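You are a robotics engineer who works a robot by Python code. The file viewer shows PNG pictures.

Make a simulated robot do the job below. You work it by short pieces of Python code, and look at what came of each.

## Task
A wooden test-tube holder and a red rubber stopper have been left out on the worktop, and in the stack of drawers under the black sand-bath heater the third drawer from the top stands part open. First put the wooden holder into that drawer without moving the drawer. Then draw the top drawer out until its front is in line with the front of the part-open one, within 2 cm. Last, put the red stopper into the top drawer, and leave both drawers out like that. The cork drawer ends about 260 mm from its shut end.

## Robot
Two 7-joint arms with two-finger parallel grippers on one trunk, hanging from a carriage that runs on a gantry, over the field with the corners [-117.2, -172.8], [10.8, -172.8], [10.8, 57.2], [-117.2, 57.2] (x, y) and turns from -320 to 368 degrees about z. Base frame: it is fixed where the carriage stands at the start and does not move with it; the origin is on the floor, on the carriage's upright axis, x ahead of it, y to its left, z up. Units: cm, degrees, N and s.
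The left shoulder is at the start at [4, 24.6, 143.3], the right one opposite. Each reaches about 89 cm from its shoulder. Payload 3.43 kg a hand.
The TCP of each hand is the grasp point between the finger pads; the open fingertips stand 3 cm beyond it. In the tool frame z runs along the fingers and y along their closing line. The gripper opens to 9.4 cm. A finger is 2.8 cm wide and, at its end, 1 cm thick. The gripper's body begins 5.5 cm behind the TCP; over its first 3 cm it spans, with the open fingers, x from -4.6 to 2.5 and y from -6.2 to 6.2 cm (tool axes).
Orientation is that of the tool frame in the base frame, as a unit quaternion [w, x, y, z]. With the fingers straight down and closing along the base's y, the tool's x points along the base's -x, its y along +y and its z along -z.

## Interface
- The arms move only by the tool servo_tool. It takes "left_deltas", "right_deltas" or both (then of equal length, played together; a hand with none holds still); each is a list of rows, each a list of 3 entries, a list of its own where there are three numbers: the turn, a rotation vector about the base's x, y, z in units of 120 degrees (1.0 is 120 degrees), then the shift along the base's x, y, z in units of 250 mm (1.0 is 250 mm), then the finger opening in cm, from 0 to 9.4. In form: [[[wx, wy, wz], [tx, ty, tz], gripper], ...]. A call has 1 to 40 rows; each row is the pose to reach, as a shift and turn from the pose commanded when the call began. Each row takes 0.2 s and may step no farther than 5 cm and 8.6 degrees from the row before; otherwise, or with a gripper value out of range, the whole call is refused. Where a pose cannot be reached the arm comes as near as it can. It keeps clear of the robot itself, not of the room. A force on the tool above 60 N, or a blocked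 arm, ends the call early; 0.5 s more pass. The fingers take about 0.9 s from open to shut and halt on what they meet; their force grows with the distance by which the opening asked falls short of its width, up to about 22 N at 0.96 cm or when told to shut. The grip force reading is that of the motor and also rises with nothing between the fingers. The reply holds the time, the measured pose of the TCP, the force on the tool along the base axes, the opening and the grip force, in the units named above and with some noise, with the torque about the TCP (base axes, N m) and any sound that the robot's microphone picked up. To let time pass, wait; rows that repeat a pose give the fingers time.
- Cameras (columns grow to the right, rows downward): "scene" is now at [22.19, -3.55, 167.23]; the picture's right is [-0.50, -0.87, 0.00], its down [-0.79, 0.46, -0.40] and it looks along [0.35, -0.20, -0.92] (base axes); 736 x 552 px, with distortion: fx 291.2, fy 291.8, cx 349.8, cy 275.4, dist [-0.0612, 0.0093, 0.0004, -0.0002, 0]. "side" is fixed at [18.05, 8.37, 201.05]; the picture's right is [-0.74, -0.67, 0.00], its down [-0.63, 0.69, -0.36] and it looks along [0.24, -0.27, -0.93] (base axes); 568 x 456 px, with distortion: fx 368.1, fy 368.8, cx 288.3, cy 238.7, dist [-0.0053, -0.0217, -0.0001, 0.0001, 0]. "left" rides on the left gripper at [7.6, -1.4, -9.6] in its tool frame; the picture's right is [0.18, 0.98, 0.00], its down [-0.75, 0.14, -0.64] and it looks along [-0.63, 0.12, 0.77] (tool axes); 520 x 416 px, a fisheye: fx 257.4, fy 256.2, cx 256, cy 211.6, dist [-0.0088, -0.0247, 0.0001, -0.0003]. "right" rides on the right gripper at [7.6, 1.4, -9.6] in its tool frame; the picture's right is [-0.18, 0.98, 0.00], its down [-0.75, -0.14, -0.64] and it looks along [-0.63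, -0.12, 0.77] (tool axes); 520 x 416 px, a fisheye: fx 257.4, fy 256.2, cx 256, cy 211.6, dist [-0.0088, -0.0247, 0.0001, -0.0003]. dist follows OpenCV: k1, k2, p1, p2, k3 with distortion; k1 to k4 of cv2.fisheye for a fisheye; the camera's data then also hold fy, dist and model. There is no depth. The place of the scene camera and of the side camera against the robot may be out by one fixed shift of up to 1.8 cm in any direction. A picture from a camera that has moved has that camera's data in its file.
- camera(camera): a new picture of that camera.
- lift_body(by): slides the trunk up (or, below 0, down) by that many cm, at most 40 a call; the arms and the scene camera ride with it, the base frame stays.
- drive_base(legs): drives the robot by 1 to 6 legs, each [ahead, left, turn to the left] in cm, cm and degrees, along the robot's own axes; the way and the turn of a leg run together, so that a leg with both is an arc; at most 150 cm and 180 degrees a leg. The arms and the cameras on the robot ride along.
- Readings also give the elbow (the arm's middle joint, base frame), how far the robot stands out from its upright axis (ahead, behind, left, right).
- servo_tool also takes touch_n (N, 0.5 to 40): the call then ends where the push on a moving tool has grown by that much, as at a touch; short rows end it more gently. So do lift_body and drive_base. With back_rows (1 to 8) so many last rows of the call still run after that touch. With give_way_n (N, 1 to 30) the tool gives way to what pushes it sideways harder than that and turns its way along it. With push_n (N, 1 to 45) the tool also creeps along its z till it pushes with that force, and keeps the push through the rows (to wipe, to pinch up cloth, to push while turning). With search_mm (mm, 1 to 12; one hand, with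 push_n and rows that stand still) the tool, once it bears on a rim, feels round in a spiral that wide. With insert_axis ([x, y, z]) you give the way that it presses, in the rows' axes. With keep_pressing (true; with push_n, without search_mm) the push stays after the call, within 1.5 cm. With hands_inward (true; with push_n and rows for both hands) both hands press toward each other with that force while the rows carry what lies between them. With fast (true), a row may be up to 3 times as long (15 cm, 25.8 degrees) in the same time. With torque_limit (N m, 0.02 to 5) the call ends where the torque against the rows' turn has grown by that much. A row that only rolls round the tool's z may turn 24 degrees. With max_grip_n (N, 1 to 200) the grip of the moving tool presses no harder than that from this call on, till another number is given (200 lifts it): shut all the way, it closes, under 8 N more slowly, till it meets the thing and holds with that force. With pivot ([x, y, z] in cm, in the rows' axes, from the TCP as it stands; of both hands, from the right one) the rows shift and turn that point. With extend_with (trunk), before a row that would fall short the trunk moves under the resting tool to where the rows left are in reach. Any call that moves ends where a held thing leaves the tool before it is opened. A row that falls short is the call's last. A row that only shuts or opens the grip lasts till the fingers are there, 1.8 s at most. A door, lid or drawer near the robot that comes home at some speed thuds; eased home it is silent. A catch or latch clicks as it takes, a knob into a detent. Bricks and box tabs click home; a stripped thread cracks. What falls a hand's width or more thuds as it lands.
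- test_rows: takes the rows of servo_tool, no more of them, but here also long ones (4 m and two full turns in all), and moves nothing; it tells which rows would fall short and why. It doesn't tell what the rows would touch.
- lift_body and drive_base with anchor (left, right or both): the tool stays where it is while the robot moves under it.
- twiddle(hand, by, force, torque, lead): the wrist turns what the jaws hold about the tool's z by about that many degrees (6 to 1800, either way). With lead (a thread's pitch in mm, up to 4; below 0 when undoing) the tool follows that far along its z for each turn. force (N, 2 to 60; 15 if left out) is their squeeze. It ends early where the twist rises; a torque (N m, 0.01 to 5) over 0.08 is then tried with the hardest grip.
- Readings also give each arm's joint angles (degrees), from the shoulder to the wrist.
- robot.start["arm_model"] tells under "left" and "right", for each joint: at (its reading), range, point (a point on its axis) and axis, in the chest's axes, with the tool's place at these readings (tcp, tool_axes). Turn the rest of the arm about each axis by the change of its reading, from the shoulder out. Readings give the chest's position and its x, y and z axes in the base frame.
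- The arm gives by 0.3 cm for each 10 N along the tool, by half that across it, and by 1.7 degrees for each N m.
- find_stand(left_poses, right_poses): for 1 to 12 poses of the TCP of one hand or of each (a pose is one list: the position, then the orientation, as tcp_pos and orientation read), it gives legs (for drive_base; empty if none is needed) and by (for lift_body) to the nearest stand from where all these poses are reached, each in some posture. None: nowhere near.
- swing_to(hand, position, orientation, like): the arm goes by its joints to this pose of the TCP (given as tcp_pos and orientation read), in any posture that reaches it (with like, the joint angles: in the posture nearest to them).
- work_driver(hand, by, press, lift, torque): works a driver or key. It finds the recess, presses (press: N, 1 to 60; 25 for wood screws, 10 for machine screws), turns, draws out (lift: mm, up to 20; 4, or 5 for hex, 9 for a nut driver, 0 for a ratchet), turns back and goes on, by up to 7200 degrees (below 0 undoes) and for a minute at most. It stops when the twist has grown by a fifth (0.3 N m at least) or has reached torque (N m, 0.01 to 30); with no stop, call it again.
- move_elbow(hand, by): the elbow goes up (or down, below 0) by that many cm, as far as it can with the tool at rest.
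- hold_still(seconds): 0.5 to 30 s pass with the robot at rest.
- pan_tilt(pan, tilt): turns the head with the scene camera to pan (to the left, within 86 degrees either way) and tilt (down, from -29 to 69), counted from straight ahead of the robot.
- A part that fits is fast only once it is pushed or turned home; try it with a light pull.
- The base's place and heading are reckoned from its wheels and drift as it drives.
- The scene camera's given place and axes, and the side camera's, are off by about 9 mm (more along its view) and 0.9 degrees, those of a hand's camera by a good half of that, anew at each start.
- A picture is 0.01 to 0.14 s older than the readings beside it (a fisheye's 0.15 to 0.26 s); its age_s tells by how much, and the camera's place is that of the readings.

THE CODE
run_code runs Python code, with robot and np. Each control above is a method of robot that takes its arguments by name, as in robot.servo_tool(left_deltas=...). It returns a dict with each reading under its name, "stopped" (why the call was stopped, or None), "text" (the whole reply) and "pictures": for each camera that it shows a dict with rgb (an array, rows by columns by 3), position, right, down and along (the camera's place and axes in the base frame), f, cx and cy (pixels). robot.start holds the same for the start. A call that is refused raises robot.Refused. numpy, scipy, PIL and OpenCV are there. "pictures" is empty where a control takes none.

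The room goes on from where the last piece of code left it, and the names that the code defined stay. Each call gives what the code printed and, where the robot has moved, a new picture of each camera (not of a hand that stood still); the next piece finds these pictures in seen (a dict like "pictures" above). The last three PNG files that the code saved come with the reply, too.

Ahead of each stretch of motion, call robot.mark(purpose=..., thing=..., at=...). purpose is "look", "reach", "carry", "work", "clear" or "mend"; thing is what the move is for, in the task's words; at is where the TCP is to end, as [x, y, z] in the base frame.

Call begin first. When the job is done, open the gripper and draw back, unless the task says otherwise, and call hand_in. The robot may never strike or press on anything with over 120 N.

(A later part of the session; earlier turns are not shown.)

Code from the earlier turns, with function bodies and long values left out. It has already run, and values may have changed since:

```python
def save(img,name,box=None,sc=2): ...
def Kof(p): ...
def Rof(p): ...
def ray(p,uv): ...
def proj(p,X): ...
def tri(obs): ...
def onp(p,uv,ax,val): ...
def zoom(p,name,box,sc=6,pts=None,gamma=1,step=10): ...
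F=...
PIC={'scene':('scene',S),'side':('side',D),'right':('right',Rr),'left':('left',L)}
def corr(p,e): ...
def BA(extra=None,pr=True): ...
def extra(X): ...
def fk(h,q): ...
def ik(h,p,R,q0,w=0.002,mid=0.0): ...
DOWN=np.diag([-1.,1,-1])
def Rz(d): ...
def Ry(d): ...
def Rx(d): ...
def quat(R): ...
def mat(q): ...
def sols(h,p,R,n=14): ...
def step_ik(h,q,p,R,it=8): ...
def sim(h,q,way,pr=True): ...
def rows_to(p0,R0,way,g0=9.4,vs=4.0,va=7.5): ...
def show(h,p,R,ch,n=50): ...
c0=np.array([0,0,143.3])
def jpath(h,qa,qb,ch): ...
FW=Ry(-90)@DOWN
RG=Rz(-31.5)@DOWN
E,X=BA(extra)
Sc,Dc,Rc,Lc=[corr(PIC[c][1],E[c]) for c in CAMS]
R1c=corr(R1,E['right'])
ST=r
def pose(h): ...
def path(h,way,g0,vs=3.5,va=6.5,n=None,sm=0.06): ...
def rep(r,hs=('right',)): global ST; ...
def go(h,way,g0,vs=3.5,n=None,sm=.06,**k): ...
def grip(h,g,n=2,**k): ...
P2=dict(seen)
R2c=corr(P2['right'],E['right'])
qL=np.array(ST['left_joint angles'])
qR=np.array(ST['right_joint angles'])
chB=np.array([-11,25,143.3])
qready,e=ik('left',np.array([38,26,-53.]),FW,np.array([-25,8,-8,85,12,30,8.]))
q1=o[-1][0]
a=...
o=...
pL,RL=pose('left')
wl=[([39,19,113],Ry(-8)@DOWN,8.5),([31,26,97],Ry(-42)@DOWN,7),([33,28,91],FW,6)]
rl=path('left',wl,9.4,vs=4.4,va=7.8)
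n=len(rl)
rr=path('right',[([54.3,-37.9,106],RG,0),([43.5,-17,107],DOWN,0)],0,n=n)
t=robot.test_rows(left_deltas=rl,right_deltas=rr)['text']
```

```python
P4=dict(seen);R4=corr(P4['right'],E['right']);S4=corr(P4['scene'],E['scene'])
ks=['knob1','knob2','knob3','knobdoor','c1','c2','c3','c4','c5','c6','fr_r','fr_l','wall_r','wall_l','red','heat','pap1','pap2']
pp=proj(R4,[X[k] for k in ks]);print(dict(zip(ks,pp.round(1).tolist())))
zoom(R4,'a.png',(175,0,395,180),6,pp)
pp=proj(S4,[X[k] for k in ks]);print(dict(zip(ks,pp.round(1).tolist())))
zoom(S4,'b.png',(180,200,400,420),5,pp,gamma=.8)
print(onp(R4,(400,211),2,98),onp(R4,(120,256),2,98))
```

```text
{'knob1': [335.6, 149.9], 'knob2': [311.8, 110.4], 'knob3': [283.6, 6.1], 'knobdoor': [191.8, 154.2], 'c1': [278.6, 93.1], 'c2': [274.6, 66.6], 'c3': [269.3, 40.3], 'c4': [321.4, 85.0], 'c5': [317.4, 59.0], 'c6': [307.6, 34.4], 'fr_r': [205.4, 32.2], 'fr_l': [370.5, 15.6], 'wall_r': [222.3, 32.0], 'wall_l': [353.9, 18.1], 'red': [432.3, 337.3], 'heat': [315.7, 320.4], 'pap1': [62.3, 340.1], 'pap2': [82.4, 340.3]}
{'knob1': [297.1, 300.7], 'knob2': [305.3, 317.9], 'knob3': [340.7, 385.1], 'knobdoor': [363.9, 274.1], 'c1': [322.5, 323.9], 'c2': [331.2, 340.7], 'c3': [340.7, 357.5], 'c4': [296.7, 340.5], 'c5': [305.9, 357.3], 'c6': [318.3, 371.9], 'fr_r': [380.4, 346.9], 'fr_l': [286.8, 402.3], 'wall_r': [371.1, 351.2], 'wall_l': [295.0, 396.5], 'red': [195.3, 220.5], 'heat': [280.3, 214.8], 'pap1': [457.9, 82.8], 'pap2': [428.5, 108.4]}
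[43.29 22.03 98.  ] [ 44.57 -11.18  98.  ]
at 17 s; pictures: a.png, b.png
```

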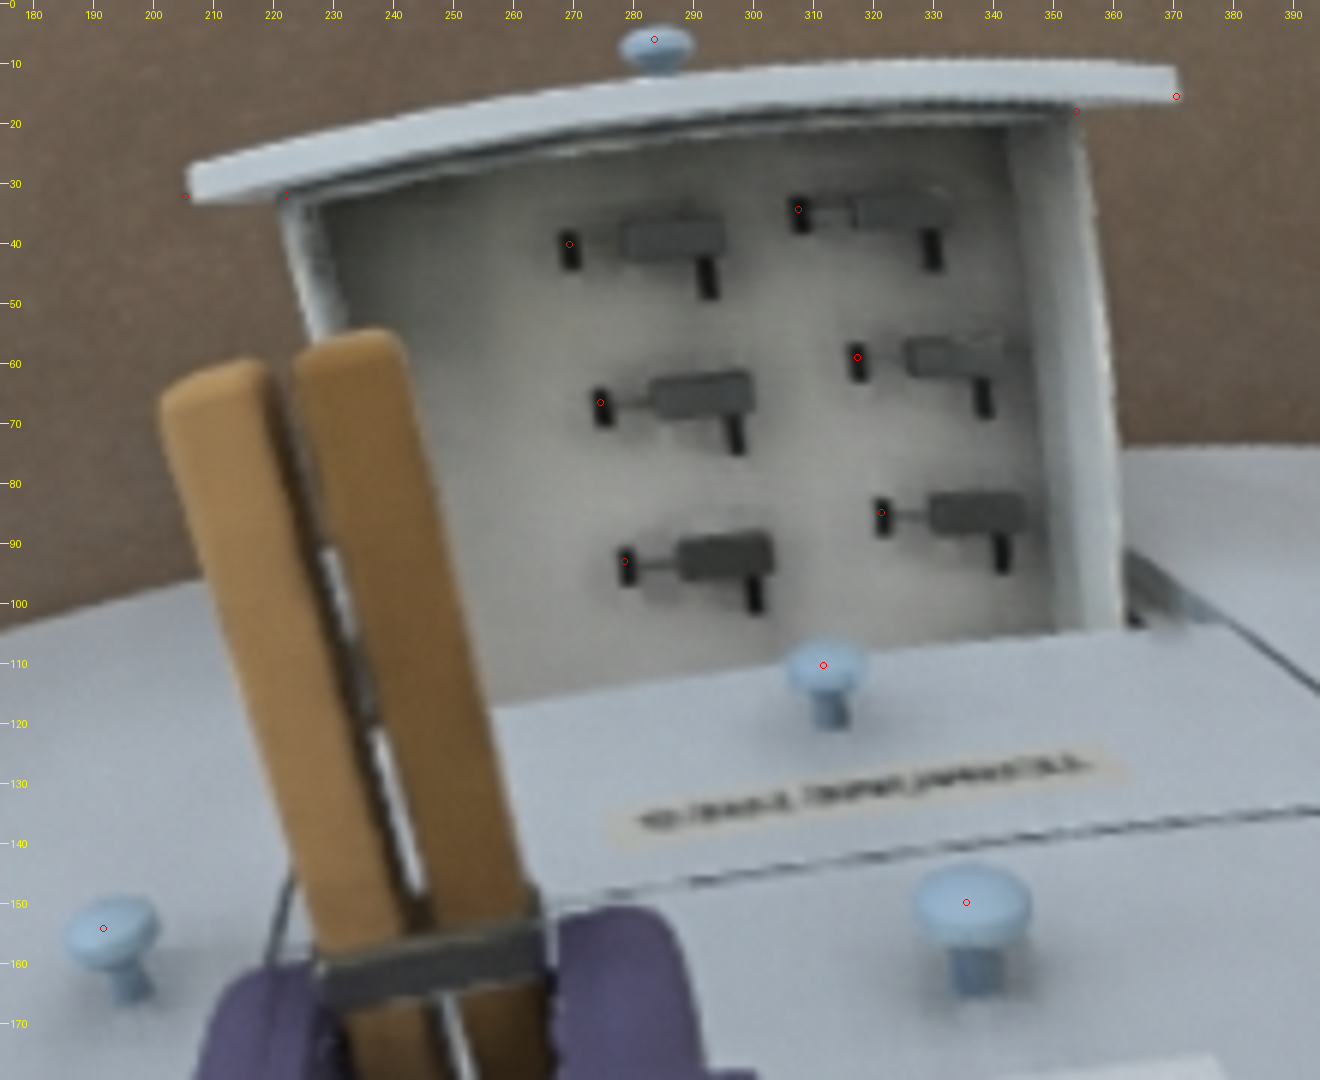

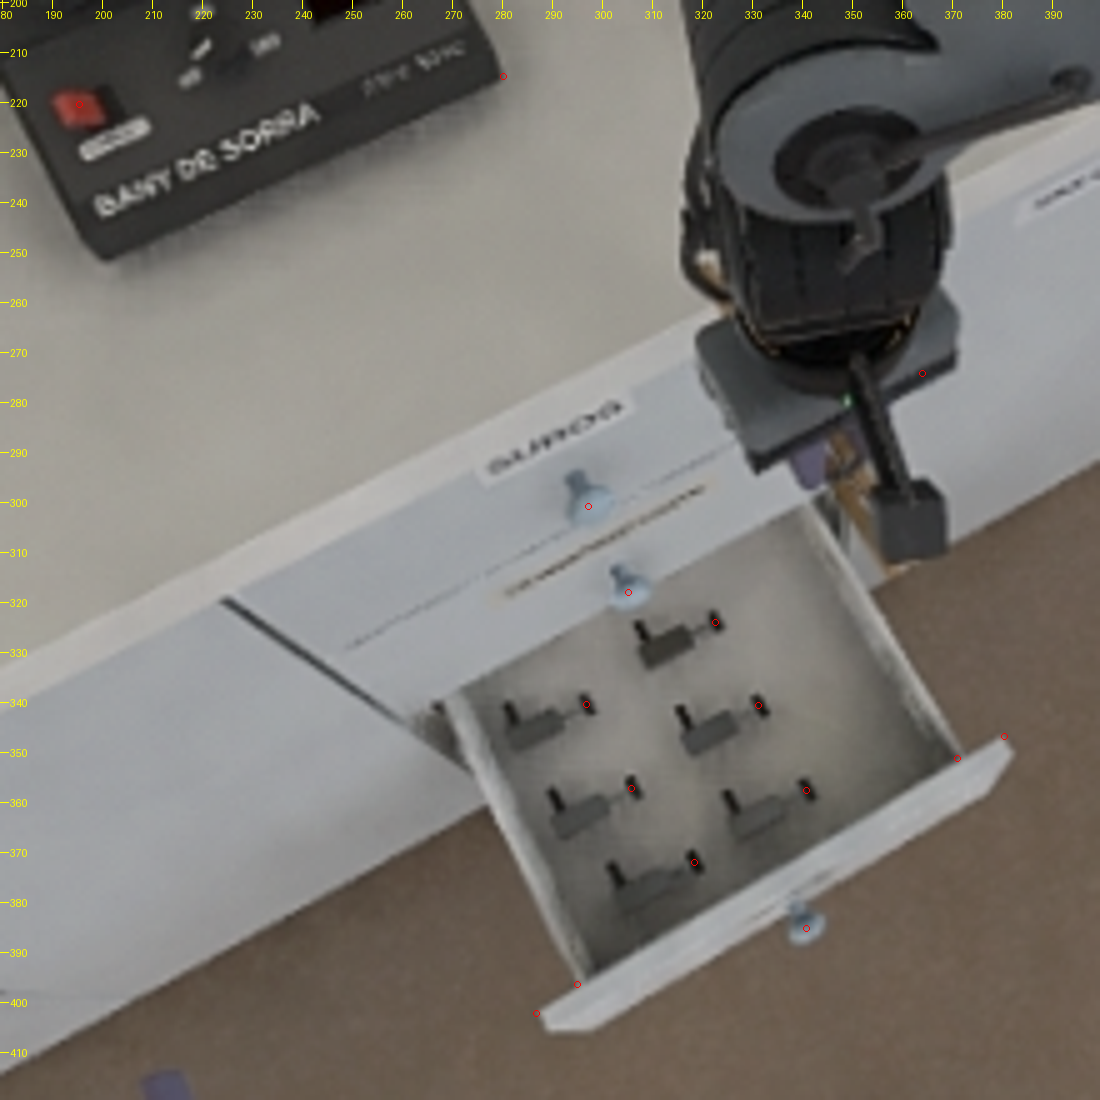

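```python
robot.mark(purpose="carry",thing="wooden test-tube holder",at=[35,8.5,40.5])
r=go('right',[([31.5,8.5,103],DOWN,0),([31.4,8.5,96],DOWN,0)],0,vs=3)
if r['stopped'] is None:
    r=robot.lift_body(by=-40);rep(r,('left','right'))
```

```text
t 18.1 stopped None chest [-10.93, 25.58, 143.34] base [-10.88, 25.47, -0.1] []
   right [31.31, 8.5, 95.97] [0.0, -0.001, 1.0, -0.001] F [1.0, -0.5, 0.4] w 1.91 21.8 [77.8, 32.8, -112.1, 98.5, -62.9, -14.3, 154.3] [22.42, -15.05, 136.01]
t 23.5 stopped None chest [-11.01, 25.54, 103.35] base [-10.88, 25.47, -0.1] []
   left [22.16, 53.44, 51.1] [0.707, 0.002, 0.708, 0.0] F [-0.1, -0.1, 0.9] w 6.0 0.0 [-2.0, 38.7, -82.3, 78.7, 83.8, 2.9, 49.9] [-7.47, 69.1, 75.1]
   right [31.32, 8.66, 56.08] [0.0, -0.001, 1.0, 0.0] F [-0.4, -0.8, -0.3] w 1.91 22.1 [77.9, 32.8, -112.1, 98.7, -62.9, -14.3, 154.5] [22.16, -14.98, 95.79]
at 24 s; pictures: scene, right, left, side
```

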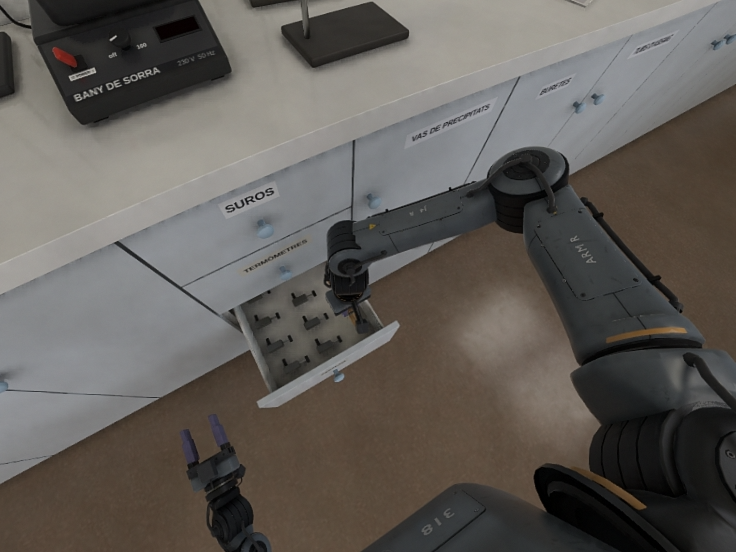

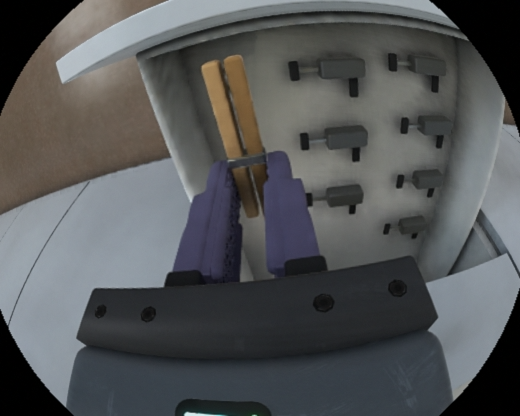

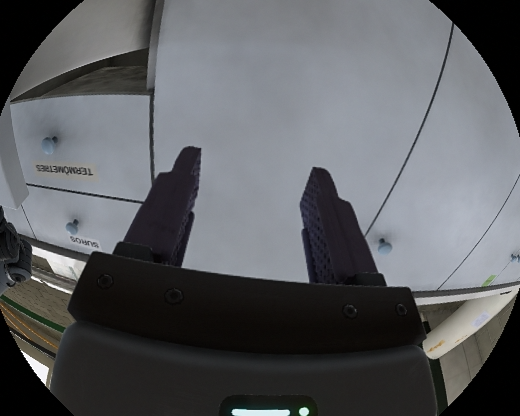

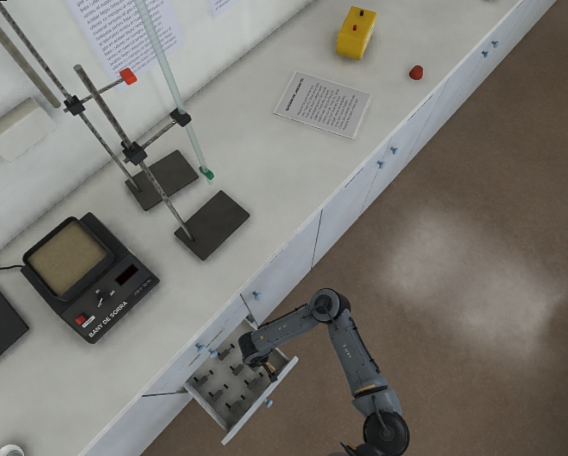

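```python
P5=dict(seen);R5=corr(P5['right'],E['right']);S5=corr(P5['scene'],E['scene']);L5=corr(P5['left'],E['left'])
pp=proj(R5,[X[k] for k in ks]);print(dict(zip(ks,pp.round(1).tolist())))
zoom(R5,'a.png',(40,0,520,290),3,pp,step=20)
pp=proj(S5,[X[k] for k in ks]);print(dict(zip(ks,pp.round(1).tolist())))
zoom(S5,'b.png',(200,180,420,420),5,pp,gamma=.8)
pp=proj(L5,[X[k] for k in ks[:2]]);print(pp)
zoom(L5,'c.png',(0,40,180,270),5,pp,gamma=.8)
```

```text
{'knob1': [405.8, 505.7], 'knob2': [414.3, 356.4], 'knob3': [339.3, -29.7], 'knobdoor': [117.0, 477.9], 'c1': [307.7, 195.8], 'c2': [303.6, 136.4], 'c3': [293.0, 64.5], 'c4': [400.0, 177.5], 'c5': [404.6, 120.6], 'c6': [391.5, 56.2], 'fr_r': [62.3, 73.3], 'fr_l': [539.3, 66.7], 'wall_r': [138.0, 52.0], 'wall_l': [504.7, 49.3], 'red': [413.3, 500.0], 'heat': [315.2, 536.0], 'pap1': [51.9, 446.8], 'pap2': [72.8, 468.5]}
{'knob1': [264.9, 231.7], 'knob2': [285.1, 275.1], 'knob3': [338.8, 377.9], 'knobdoor': [374.4, 202.8], 'c1': [313.8, 293.6], 'c2': [325.7, 316.2], 'c3': [338.9, 339.3], 'c4': [277.4, 315.9], 'c5': [289.7, 338.9], 'c6': [306.9, 359.4], 'fr_r': [397.1, 320.9], 'fr_l': [256.2, 402.6], 'wall_r': [382.8, 328.6], 'wall_l': [270.6, 394.0], 'red': [63.3, 54.0], 'heat': [231.6, 69.6], 'pap1': [507.0, -60.2], 'pap2': [469.3, -39.4]}
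[[ 72.62132063 229.43237406]
 [ 48.68521456 147.19974761]]
at 24 s; pictures: a.png, b.png, c.png
```

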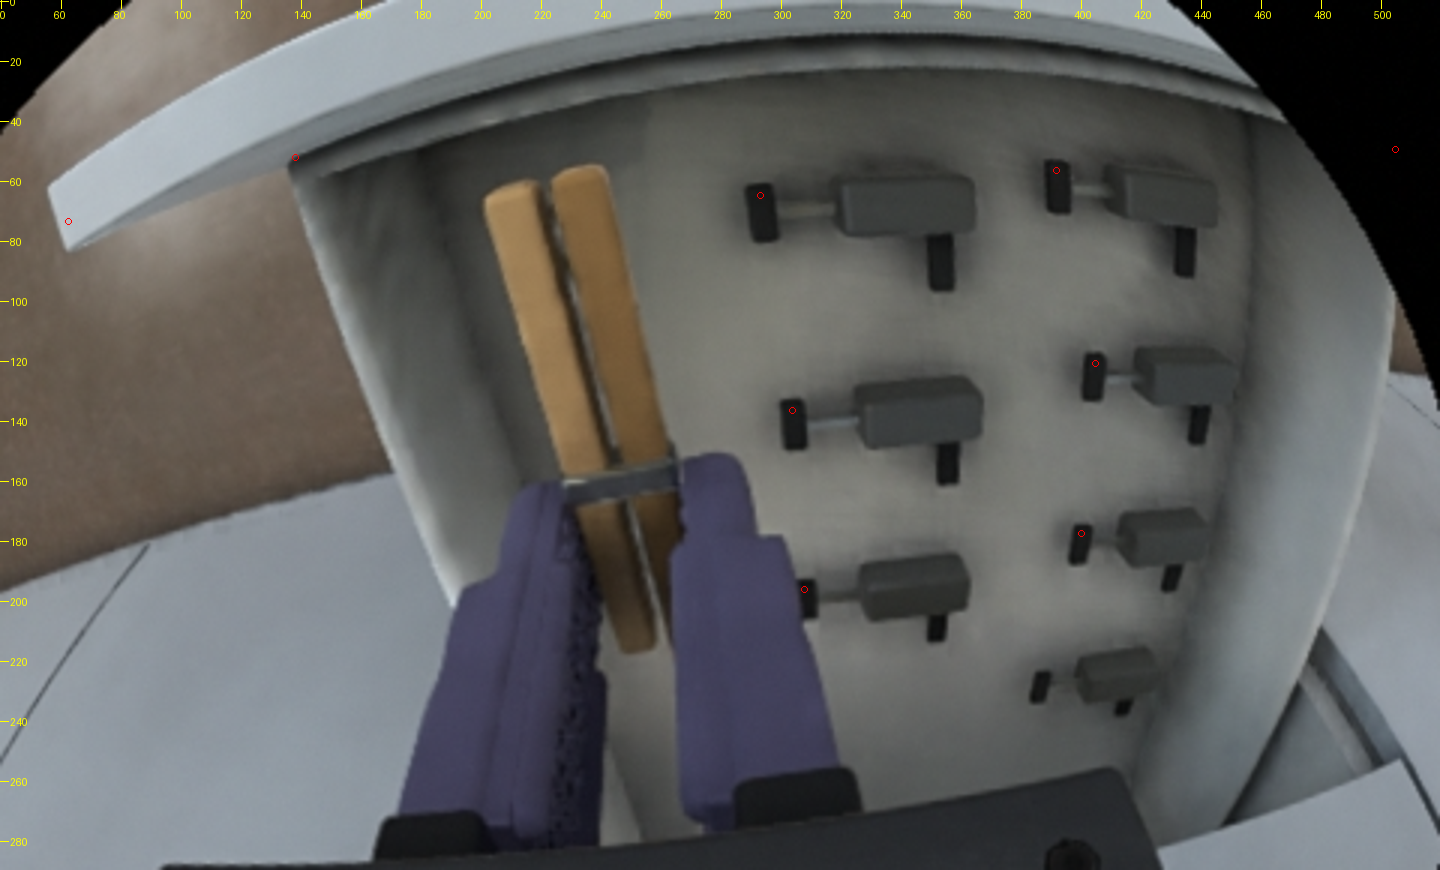

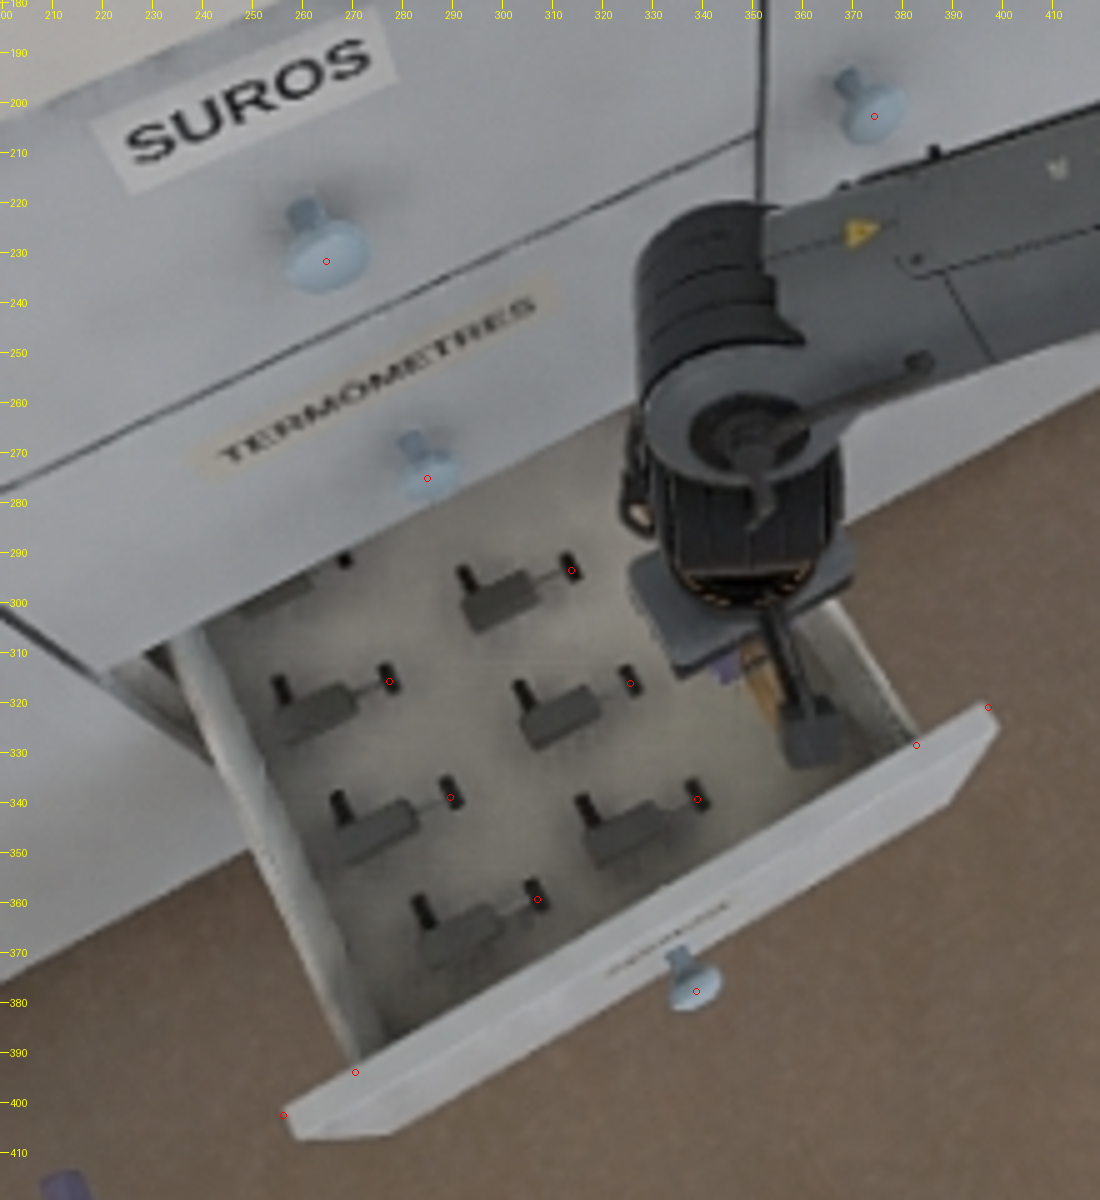

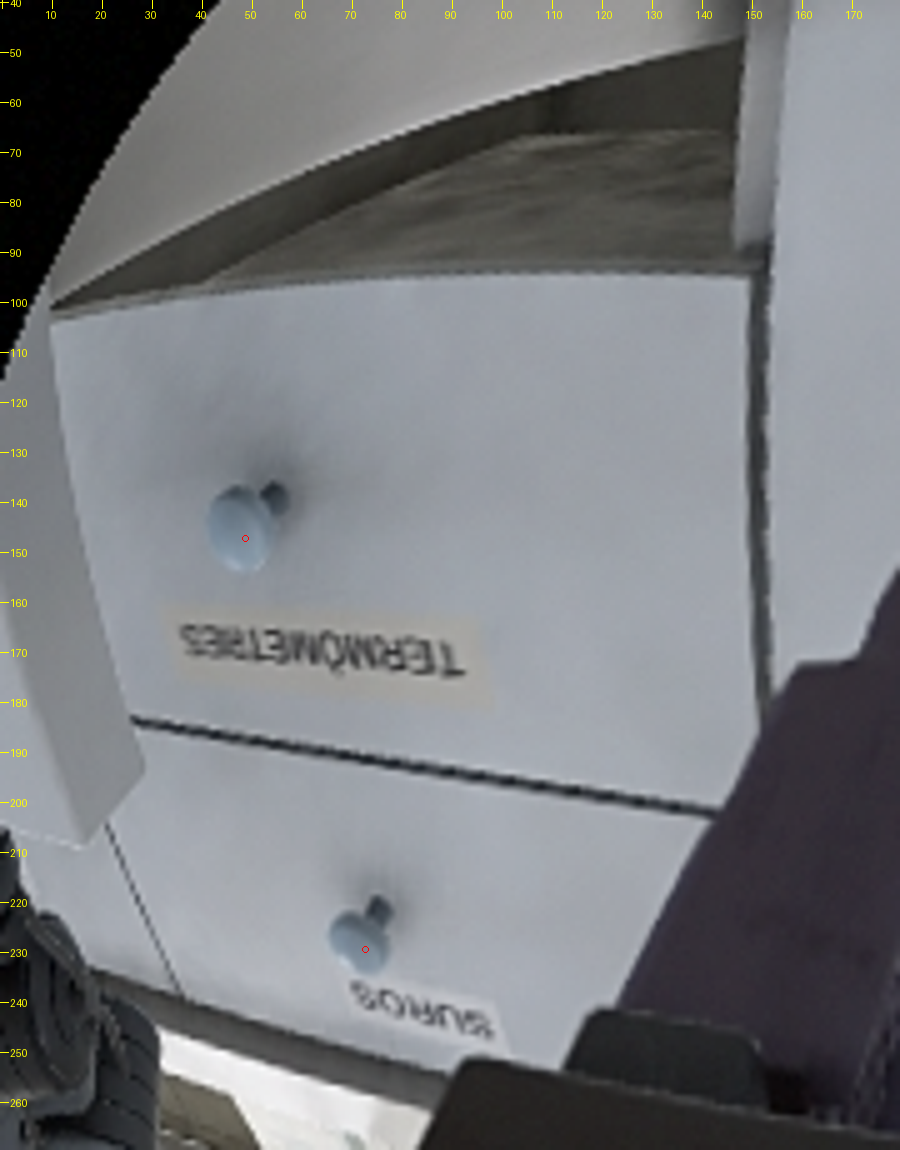

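```python
PIC.update(r4=('right',P4['right']),r5=('right',P5['right']),s5=('scene',P5['scene']),s4=('scene',P4['scene']),l5=('left',P5['left']))
new={'r4':dict(knob1=(336.5,150.5),knob2=(312.2,110.7),knob3=(284,7.2),knobdoor=(193.2,154.8),c1=(279,93.8),c2=(275,67.4),c3=(269.5,41.1),c4=(321.6,85.6),c5=(317.5,59.8),c6=(307.8,35.3),fr_r=(206.3,33.4),fr_l=(371,16.3),wall_r=(222.3,33)),
'r5':dict(c2=(304,140.8),c3=(293.3,70.3),c4=(399.4,180.8),c5=(403.9,124.9),c6=(391.9,61.6),fr_r=(62.3,82.8),wall_r=(138.5,55)),
's5':dict(knob1=(265,230.8),knob2=(285.3,274.6),knob3=(338.5,376.8),knobdoor=(374.4,202.2),c1=(313.6,292.8),c2=(325.5,315.6),c3=(338.8,338.5),c4=(277.4,315.1),c5=(289.6,337.9),c6=(306.6,358.5),fr_r=(396.5,319.8),fr_l=(256,401.5),wall_r=(382.3,327.7),wall_l=(270.8,392.8)),
's4':dict(knob1=(297.6,300.5),knob2=(305.5,317.7),knob3=(340.8,384.9),c1=(322.6,323.8),c2=(331.4,340.6),c3=(340.8,357.4),c4=(296.8,340.3),c5=(306,356.8),c6=(318.4,371.8),red=(195.6,221)),
'l5':dict(knob1=(71.7,227.8),knob2=(47.7,145.2))}
for pn,d in new.items():
    for k,uv in d.items(): F[k][pn]=uv
E,X=BA(extra,pr=False);print({k:v.round(2) for k,v in E.items()})
CP=lambda pn:corr(PIC[pn][1],E[PIC[pn][0]])
for k in ks[:14]:
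    print(k,X[k].round(2),tri([(CP(pn),uv) for pn,uv in F[k].items() if pn in new]))
R5=CP('r5');S5=CP('s5');L5=CP('l5');R4=CP('r4')
zw=X['wall_r'][2]
print('wall outer',[onp(R5,uv,2,zw) for uv in [(135.3,55),(170,156),(190,202)]])
print('floor edge',[onp(R5,uv,2,37.4) for uv in [(180,52),(213,158),(250,274),(455,50),(437,205)]])
print('front inner wall', onp(R5,(230,35),2,zw),onp(R5,(340,22),2,zw))
print('front outer',tri([(R5,(55.3,62.3)),(S5,(399.4,325)),(R4,(205.6,27))]),tri([(L5,(16.5,209)),(S5,(258.5,407.3)),(R4,(370.3,10.6))]))
```

```text
{'scene': array([ 0.86, -0.62,  0.13,  0.16,  0.86,  0.03]), 'side': array([ 0.48,  0.24, -0.21,  0.07,  0.15,  0.32]), 'right': array([ 0.44, -0.3 ,  0.38, -0.27, -0.3 ,  0.25]), 'left': array([ 0.37, -0.19, -0.02,  0.01, -0.07, -0.17])}
knob1 [44.46 19.23 81.17] (array([44.45, 19.2 , 81.18]), [0.13, 0.01, 0.12, 0.03])
knob2 [44.43 19.2  61.2 ] (array([44.43, 19.17, 61.21]), [0.09, 0.04, 0.12, 0.03])
knob3 [18.35 19.17 41.24] (array([18.36, 19.17, 41.05]), [0.06, 0.01, 0.06])
knobdoor [44.4  -5.53 73.84] (array([44.1 , -5.31, 74.4 ]), [0.09, 0.09])
c1 [45.32 13.35 38.26] (array([45.21, 13.37, 38.68]), [0.03, 0.02, 0.04])
c2 [36.75 13.59 38.27] (array([36.7 , 13.59, 38.37]), [0.07, 0.03, 0.06, 0.07])
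c3 [28.38 13.49 38.26] (array([28.34, 13.52, 38.18]), [0.03, 0.1, 0.04, 0.04])
c4 [44.43 26.74 38.28] (array([44.4 , 26.74, 38.33]), [0.05, 0.04, 0.03, 0.03])
c5 [35.98 26.48 38.26] (array([35.99, 26.49, 38.26]), [0.05, 0.03, 0.04, 0.07])
c6 [27.94 24.74 38.25] (array([27.92, 24.76, 38.19]), [0.02, 0.09, 0.05, 0.08])
fr_r [22.4  -1.12 51.99] (array([22.38, -1.06, 52.03]), [0.04, 0.05, 0.08])
fr_l [22.39 39.37 51.99] (array([22.38, 39.43, 51.9 ]), [0.01, 0.01])
wall_r [22.99  2.08 46.69] (array([23.11,  2.11, 46.81]), [0.14, 0.17, 0.1])
wall_l [23.18 36.52 46.69] (array([ 11.74,  21.31, 125.21]), [0.0])
wall outer [array([22.82,  1.83, 46.69]), array([31.83,  1.69, 46.69]), array([36.85,  1.74, 46.69])]
floor edge [array([23.86,  2.45, 37.4 ]), array([37.42,  2.5 , 37.4 ]), array([61.44,  2.04, 37.4 ]), array([25.49, 35.63, 37.4 ]), array([51.3 , 36.15, 37.4 ])]
front inner wall [23.6   8.82 46.69] [23.59 16.42 46.69]
front outer (array([20.77, -0.82, 52.34]), [0.12, 0.07, 0.08]) (array([20.73, 39.27, 52.26]), [0.18, 0.13, 0.06])
at 24 s; pictures: none, as the robot has not moved
```

```python
robot.mark(purpose="carry",thing="wooden test-tube holder",at=[35.3,9.3,40.3])
w=[([33.5,9.2,52],DOWN,0),([35.3,9.3,46],DOWN,0),([35.3,9.3,41.7],DOWN,0)]
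t=robot.test_rows(right_deltas=path('right',w+[([35.3,9.3,39.5],DOWN,0)],0,vs=2.2))['text'];print(t)
if 'short' not in t:
    r=go('right',w,0,vs=2.0)
    if r['stopped'] is None and np.linalg.norm(r['right_ft_force'])<3:
        p,R=pose('right')
        r=go('right',[([p[0],p[1],39.5],R,0)],0,n=9,touch_n=2.0)
```

```text
every row is in reach
t 26.1 stopped None chest [-10.8, 25.38, 103.2] base [-10.88, 25.47, -0.1] []
   right [35.17, 9.06, 41.57] [0.0, -0.001, 1.0, -0.001] F [0.5, -0.2, 0.3] w 1.91 22.1 [63.6, 19.0, -116.1, 65.0, -48.6, -9.3, 138.5] [21.94, -7.66, 87.35]
t 28.0 stopped stopped in row 7 (right hand): the force on the tool changed by as much as was asked; the commanded pose now lies on the row's line, as far along as the tool got chest [-10.8, 25.38, 103.2] base [-10.88, 25.47, -0.1] []
   right [35.35, 9.31, 40.53] [-0.001, 0.0, 1.0, 0.0] F [-1.0, 0.1, 1.3] w 1.91 22.4 [62.1, 17.6, -116.1, 61.7, -47.7, -8.6, 137.2] [22.02, -6.68, 86.89]
at 28 s; pictures: scene, right, left, side
```

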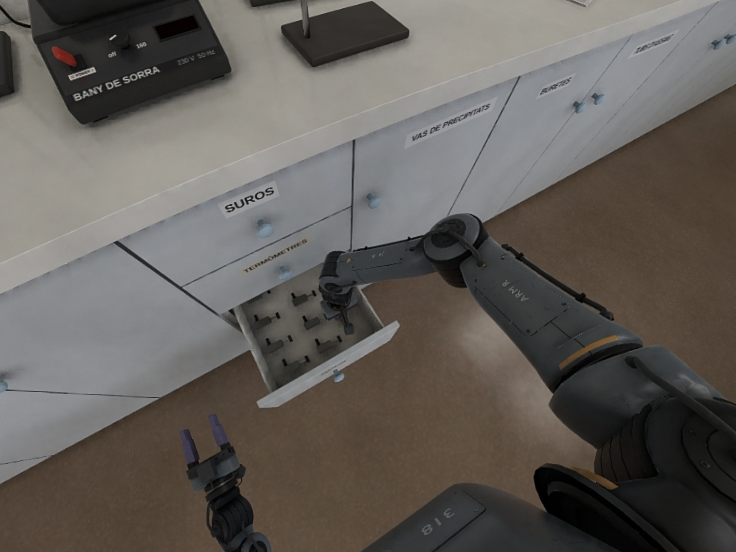

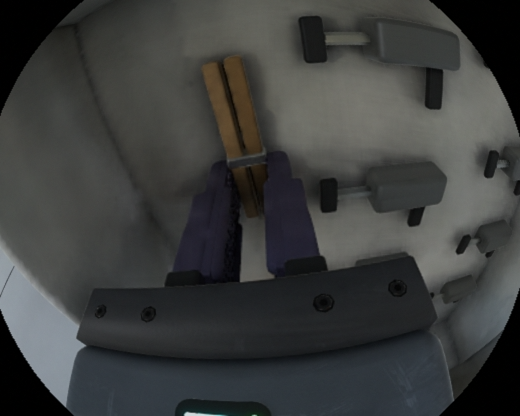

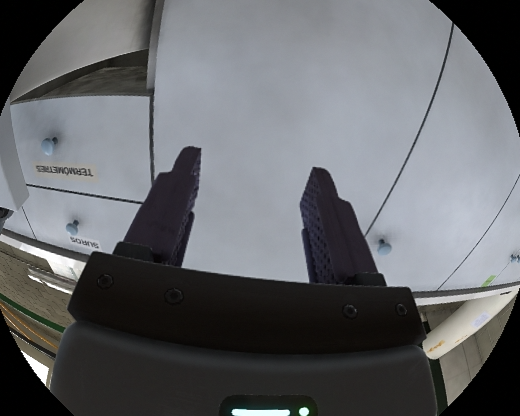

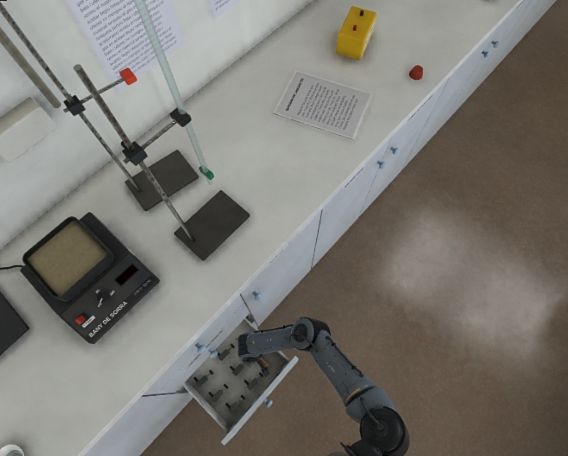

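```python
robot.mark(purpose="clear",thing="wooden test-tube holder",at=[33,-6,78])
r=grip('right',3.2,2)
p,R=pose('right')
w=[([p[0],p[1],53],DOWN,3.2),([33.5,6,62],DOWN,5),([33,-6,78],DOWN,8.5)]
t=robot.test_rows(right_deltas=path('right',w,3.2))['text'];print(t)
if 'short' not in t: r=go('right',w,3.2)
```

```text
t 28.7 stopped None chest [-10.8, 25.38, 103.2] base [-10.88, 25.47, -0.1] []
   right [35.37, 9.16, 40.37] [-0.001, 0.0, 1.0, 0.0] F [0.0, 0.2, 0.1] w 3.21 0.1 [62.1, 17.7, -116.1, 61.6, -47.7, -8.5, 137.1] [21.92, -7.1, 86.22]
every row is in reach
t 32.6 stopped None chest [-10.81, 25.37, 103.17] base [-10.88, 25.47, -0.1] []
   right [33.04, -6.09, 78.01] [0.0, 0.003, 1.0, 0.001] F [0.4, 0.6, 0.4] w 8.49 0.0 [114.9, 56.1, -119.8, 113.9, -76.4, 8.9, 145.7] [12.98, -25.59, 110.51]
at 33 s; pictures: scene, right, side
```

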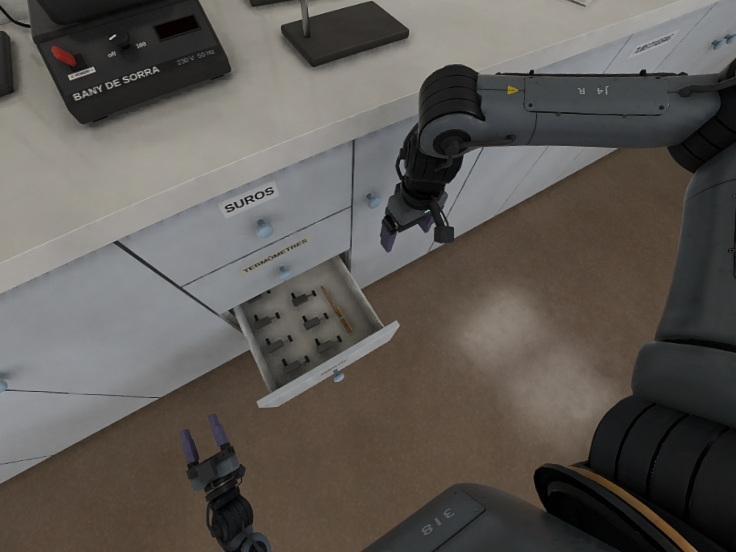

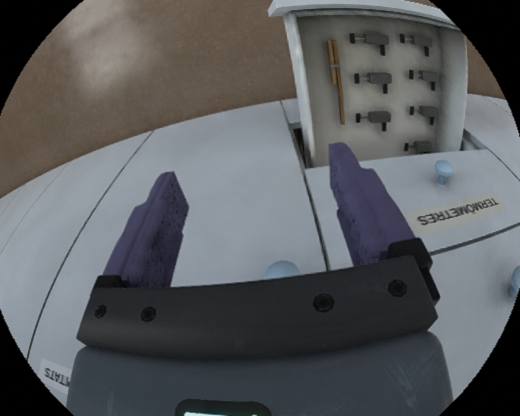

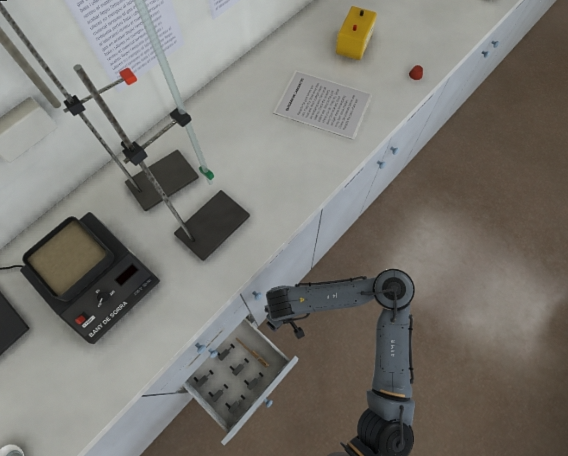

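```python
robot.mark(purpose="reach",thing="top drawer",at=[43.1,19.2,81.2])
r=robot.lift_body(by=30.2);rep(r,('left','right'))
if r['stopped'] is None:
    r=robot.drive_base(legs=[[0,-34,0]]);rep(r,('left','right'));P6=r['pictures']
if r['stopped'] is None:
    p,R=pose('left')
    t=robot.test_rows(left_deltas=rows_to(p,R,[([43.3,19.2,81.2],FW,6),([17,19.2,81.2],FW,6),([8,19.2,81.2],FW,6)]))['text'];print(t)
    if 'short' not in t: r=go('left',[([36.5,19.2,81.2],FW,6)],6,vs=3)
```

```text
t 36.6 stopped None chest [-10.89, 25.4, 133.42] base [-10.88, 25.47, -0.1] []
   left [22.21, 53.52, 81.11] [0.707, 0.002, 0.707, -0.001] F [0.5, 0.1, 0.2] w 6.0 0.0 [-1.9, 38.6, -82.3, 78.5, 83.9, 2.8, 49.9] [-7.34, 68.72, 104.94]
   right [33.04, -6.1, 108.01] [0.0, 0.003, 1.0, 0.0] F [0.6, 0.6, 0.2] w 8.49 0.1 [114.8, 56.0, -120.0, 113.9, -76.3, 8.7, 145.7] [12.91, -25.65, 140.88]
t 39.2 stopped None chest [-10.84, -8.53, 133.48] base [-11.0, -8.44, 0.2] []
   left [22.21, 19.42, 81.21] [0.707, 0.002, 0.708, -0.001] F [0.5, 0.2, -0.6] w 6.0 0.0 [-1.9, 38.8, -82.4, 79.0, 83.9, 2.7, 49.7] [-7.69, 35.06, 104.96]
   right [32.94, -40.17, 108.21] [0.0, 0.004, 1.0, 0.0] F [0.9, 0.1, -0.4] w 8.49 0.2 [115.0, 56.0, -119.9, 113.8, -76.4, 8.9, 145.7] [12.84, -60.02, 141.11]
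every row is in reach
t 41.1 stopped None chest [-10.84, -8.55, 133.48] base [-11.0, -8.48, 0.2] []
   left [36.49, 19.2, 81.19] [0.707, 0.002, 0.707, -0.001] F [-0.6, 0.2, 0.4] w 6.0 0.0 [4.7, 32.5, -65.0, 70.9, 62.5, 5.0, 49.4] [-3.15, 32.07, 103.55]
at 41 s; pictures: scene, right, left, side
```

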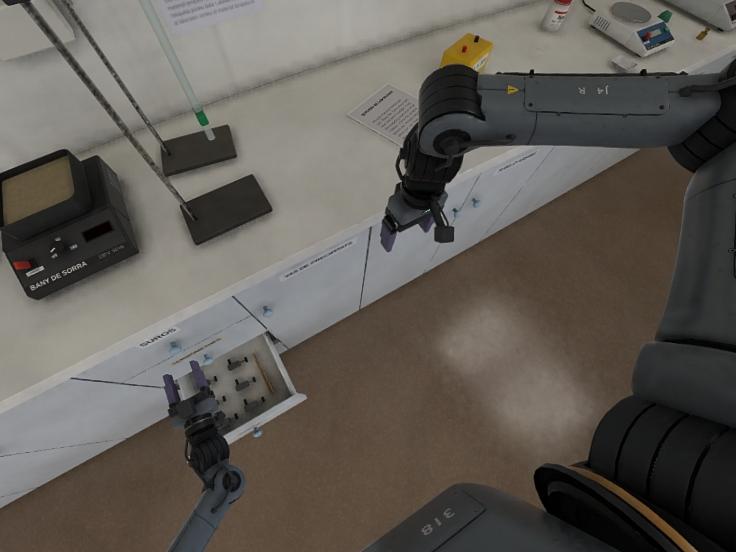

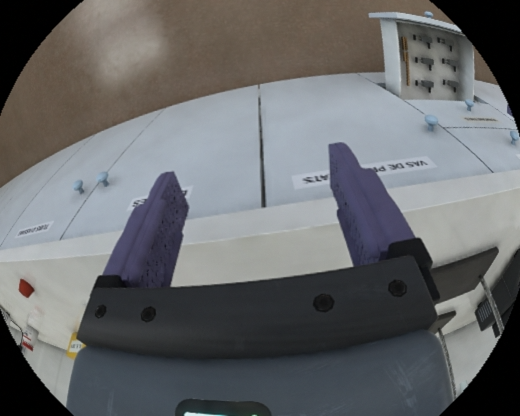

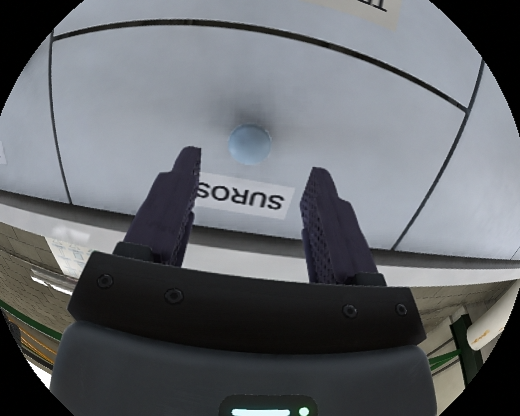

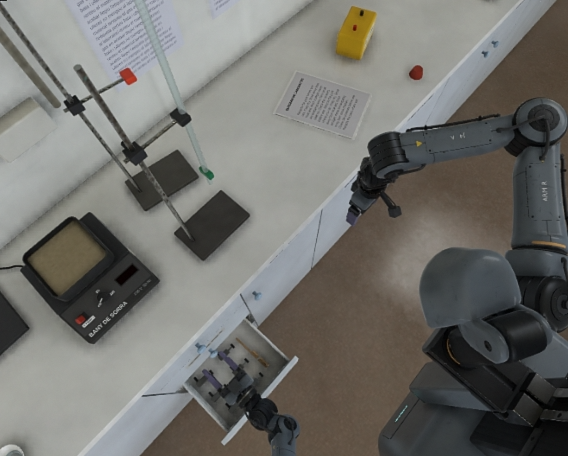

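```python
P7=dict(seen);L7=corr(P7['left'],E['left']);L6=corr(P6['left'],E['left']);S7=corr(P7['scene'],E['scene'])
print(proj(L7,X['knob1']),proj(L6,[X['knob1'],X['knob2']]))
zoom(L7,'a.png',(170,100,340,230),6,proj(L7,X['knob1']))
zoom(L6,'b.png',(200,0,340,160),6,proj(L6,[X['knob1'],X['knob2']]))
zoom(S7,'c.png',(140,290,320,450),6,proj(S7,[X[k] for k in ks]))
p,R=pose('left');print(proj(L7,[p+R@np.array(v) for v in [[1.4,-3,3],[-1.4,-3,3],[1.4,3,3],[-1.4,3,3]]]))
```

```text
Traceback (most recent call last):
  File "code26", line 2, in <module>
    P7=dict(seen);L7=corr(P7['left'],E['left']);L6=corr(P6['left'],E['left']);S7=corr(P7['scene'],E['scene'])
                                                        ~~^^^^^^^^
KeyError: 'left'
at 41 s; pictures: none, as the robot has not moved
```

```python
S7=corr(P7['scene'],E['scene']);R7=corr(P7['right'],E['right'])
print(proj(L7,X['knob1']))
zoom(L7,'a.png',(170,100,340,230),6,proj(L7,X['knob1']))
zoom(S7,'c.png',(140,290,320,450),6,proj(S7,[X[k] for k in ks]))
p,R=pose('left');print(proj(L7,[p+R@np.array(v) for v in [[1.4,-3,3],[-1.4,-3,3],[1.4,3,3],[-1.4,3,3]]]))
print(onp(L7,(250,145),0,44.45))
for x in (46.3,46.7,47.1):
    a=onp(L7,(52,38),0,x);b=onp(L7,(467,111),0,x);print(x,a,b,np.linalg.norm(a-b))
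```

```text
[[252.47015234 144.29891483]]
[[200.49580004 151.32825575]
 [197.51126774 192.08200296]
 [306.68964587 168.77875532]
 [293.50784822 206.44289407]]
[44.45 19.06 81.26]
46.3 [46.3  -0.59 72.62] [46.3  38.71 72.6 ] 39.300005089058196
46.7 [46.7  -0.98 72.61] [46.7  39.14 72.58] 40.120011216349376
47.1 [47.1  -1.36 72.6 ] [47.1  39.56 72.57] 40.92001099706597
at 41 s; pictures: a.png, c.png
```

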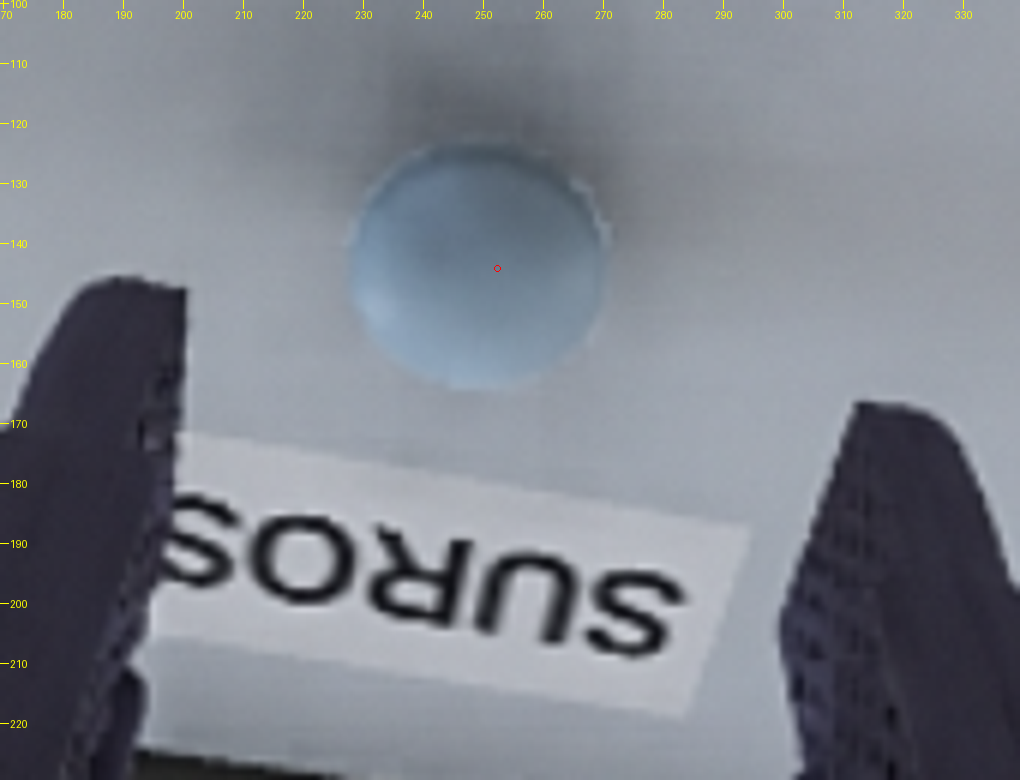

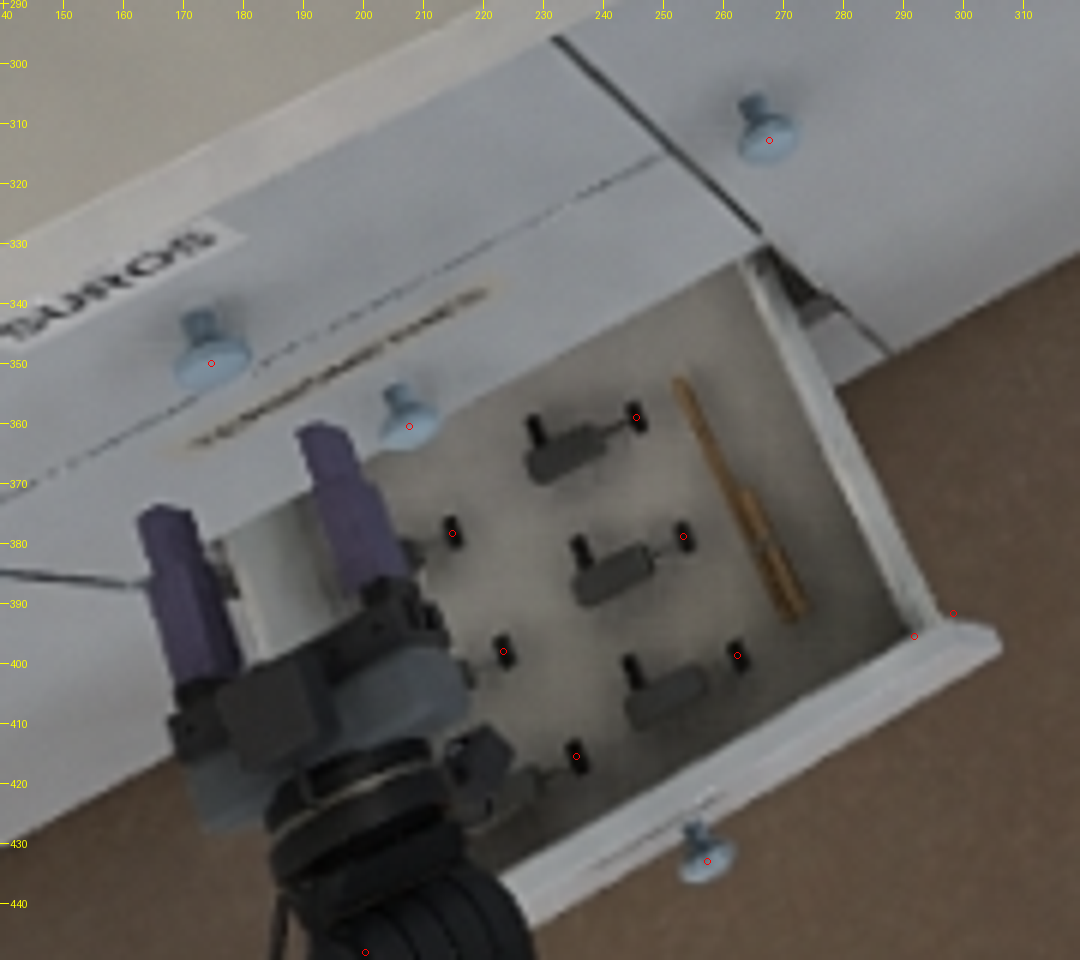

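```python
robot.mark(purpose="reach",thing="top drawer",at=[43.15,19.0,81.15])
r=go('left',[([43.15,19.0,81.15],FW,5.5)],6,vs=1.5)
if r['stopped'] is None: r=grip('left',0,3)
```

```text
t 43.0 stopped None chest [-10.83, -8.55, 133.52] base [-11.0, -8.48, 0.2] []
   left [43.15, 19.03, 81.18] [0.707, -0.001, 0.707, 0.002] F [0.2, 0.3, 0.4] w 5.68 0.1 [12.4, 27.4, -63.8, 60.7, 56.9, 4.8, 52.6] [1.05, 29.26, 103.22]
t 44.3 stopped None chest [-10.84, -8.58, 133.52] base [-11.0, -8.48, 0.2] []
   left [43.16, 18.8, 81.27] [0.707, -0.001, 0.707, 0.001] F [0.7, -1.6, -0.1] w 3.18 21.6 [12.3, 27.5, -63.8, 60.8, 56.9, 4.8, 52.5] [1.05, 29.26, 103.22]
at 44 s; pictures: scene, left, side
```

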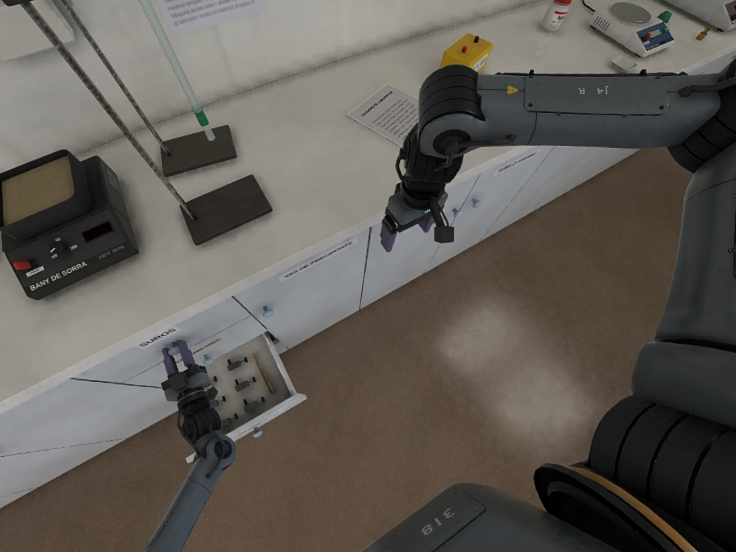

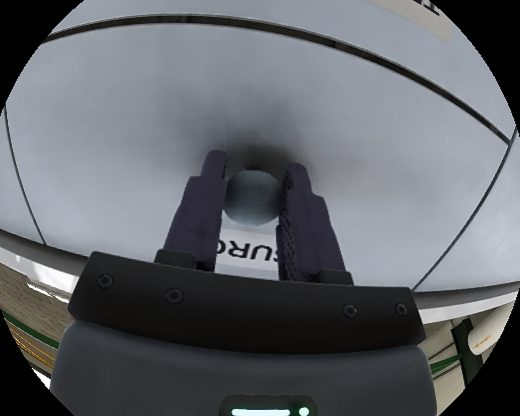

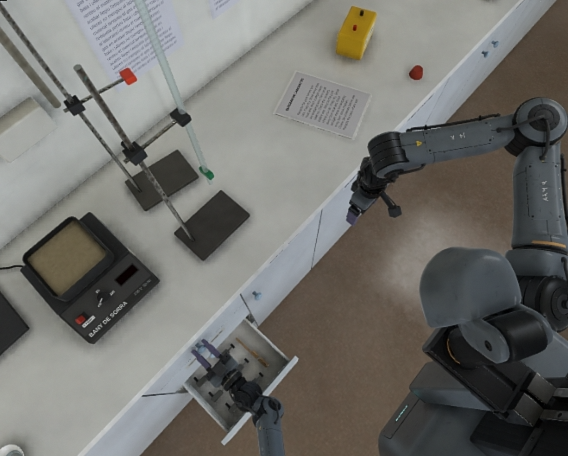

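```python
P8=dict(seen)
p,R=pose('left');pk=p.copy()
robot.mark(purpose="work",thing="top drawer",at=[float(p[0]-26.15),float(p[1]),float(p[2])])
r=go('left',[(p+[-26.15,0,0],R,0)],0,n=24,give_way_n=8);print(r['text'][:300])
```

```text
t 49.4 stopped None chest [-10.92, -8.59, 133.43] base [-11.0, -8.48, 0.2] []
   left [17.26, 18.95, 81.16] [0.707, 0.0, 0.707, 0.002] F [2.8, -2.7, 0.8] w 3.18 22.5 [-16.5, 36.6, -67.0, 82.7, 79.0, 14.6, 45.1] [-14.16, 34.2, 105.56]
clock: 49.4
left_tcp_pos: [17.26, 18.95, 81.16]
left_orientation: [0.707, 0.0, 0.707, 0.002]
left_ft_force: [2.8, -2.7, 0.8]
left_ft_torque: [0.0, -0.02, -0.09]
left_width: 3.18
left_grasp_force: 22.5
left_joint angles: [-16.5, 36.6, -67.0, 82.7, 79.0, 14.6, 45.1]
left_elbow: [-14.16, 34.2, 105.56]
at 49 s; pictures: scene, left, side
```

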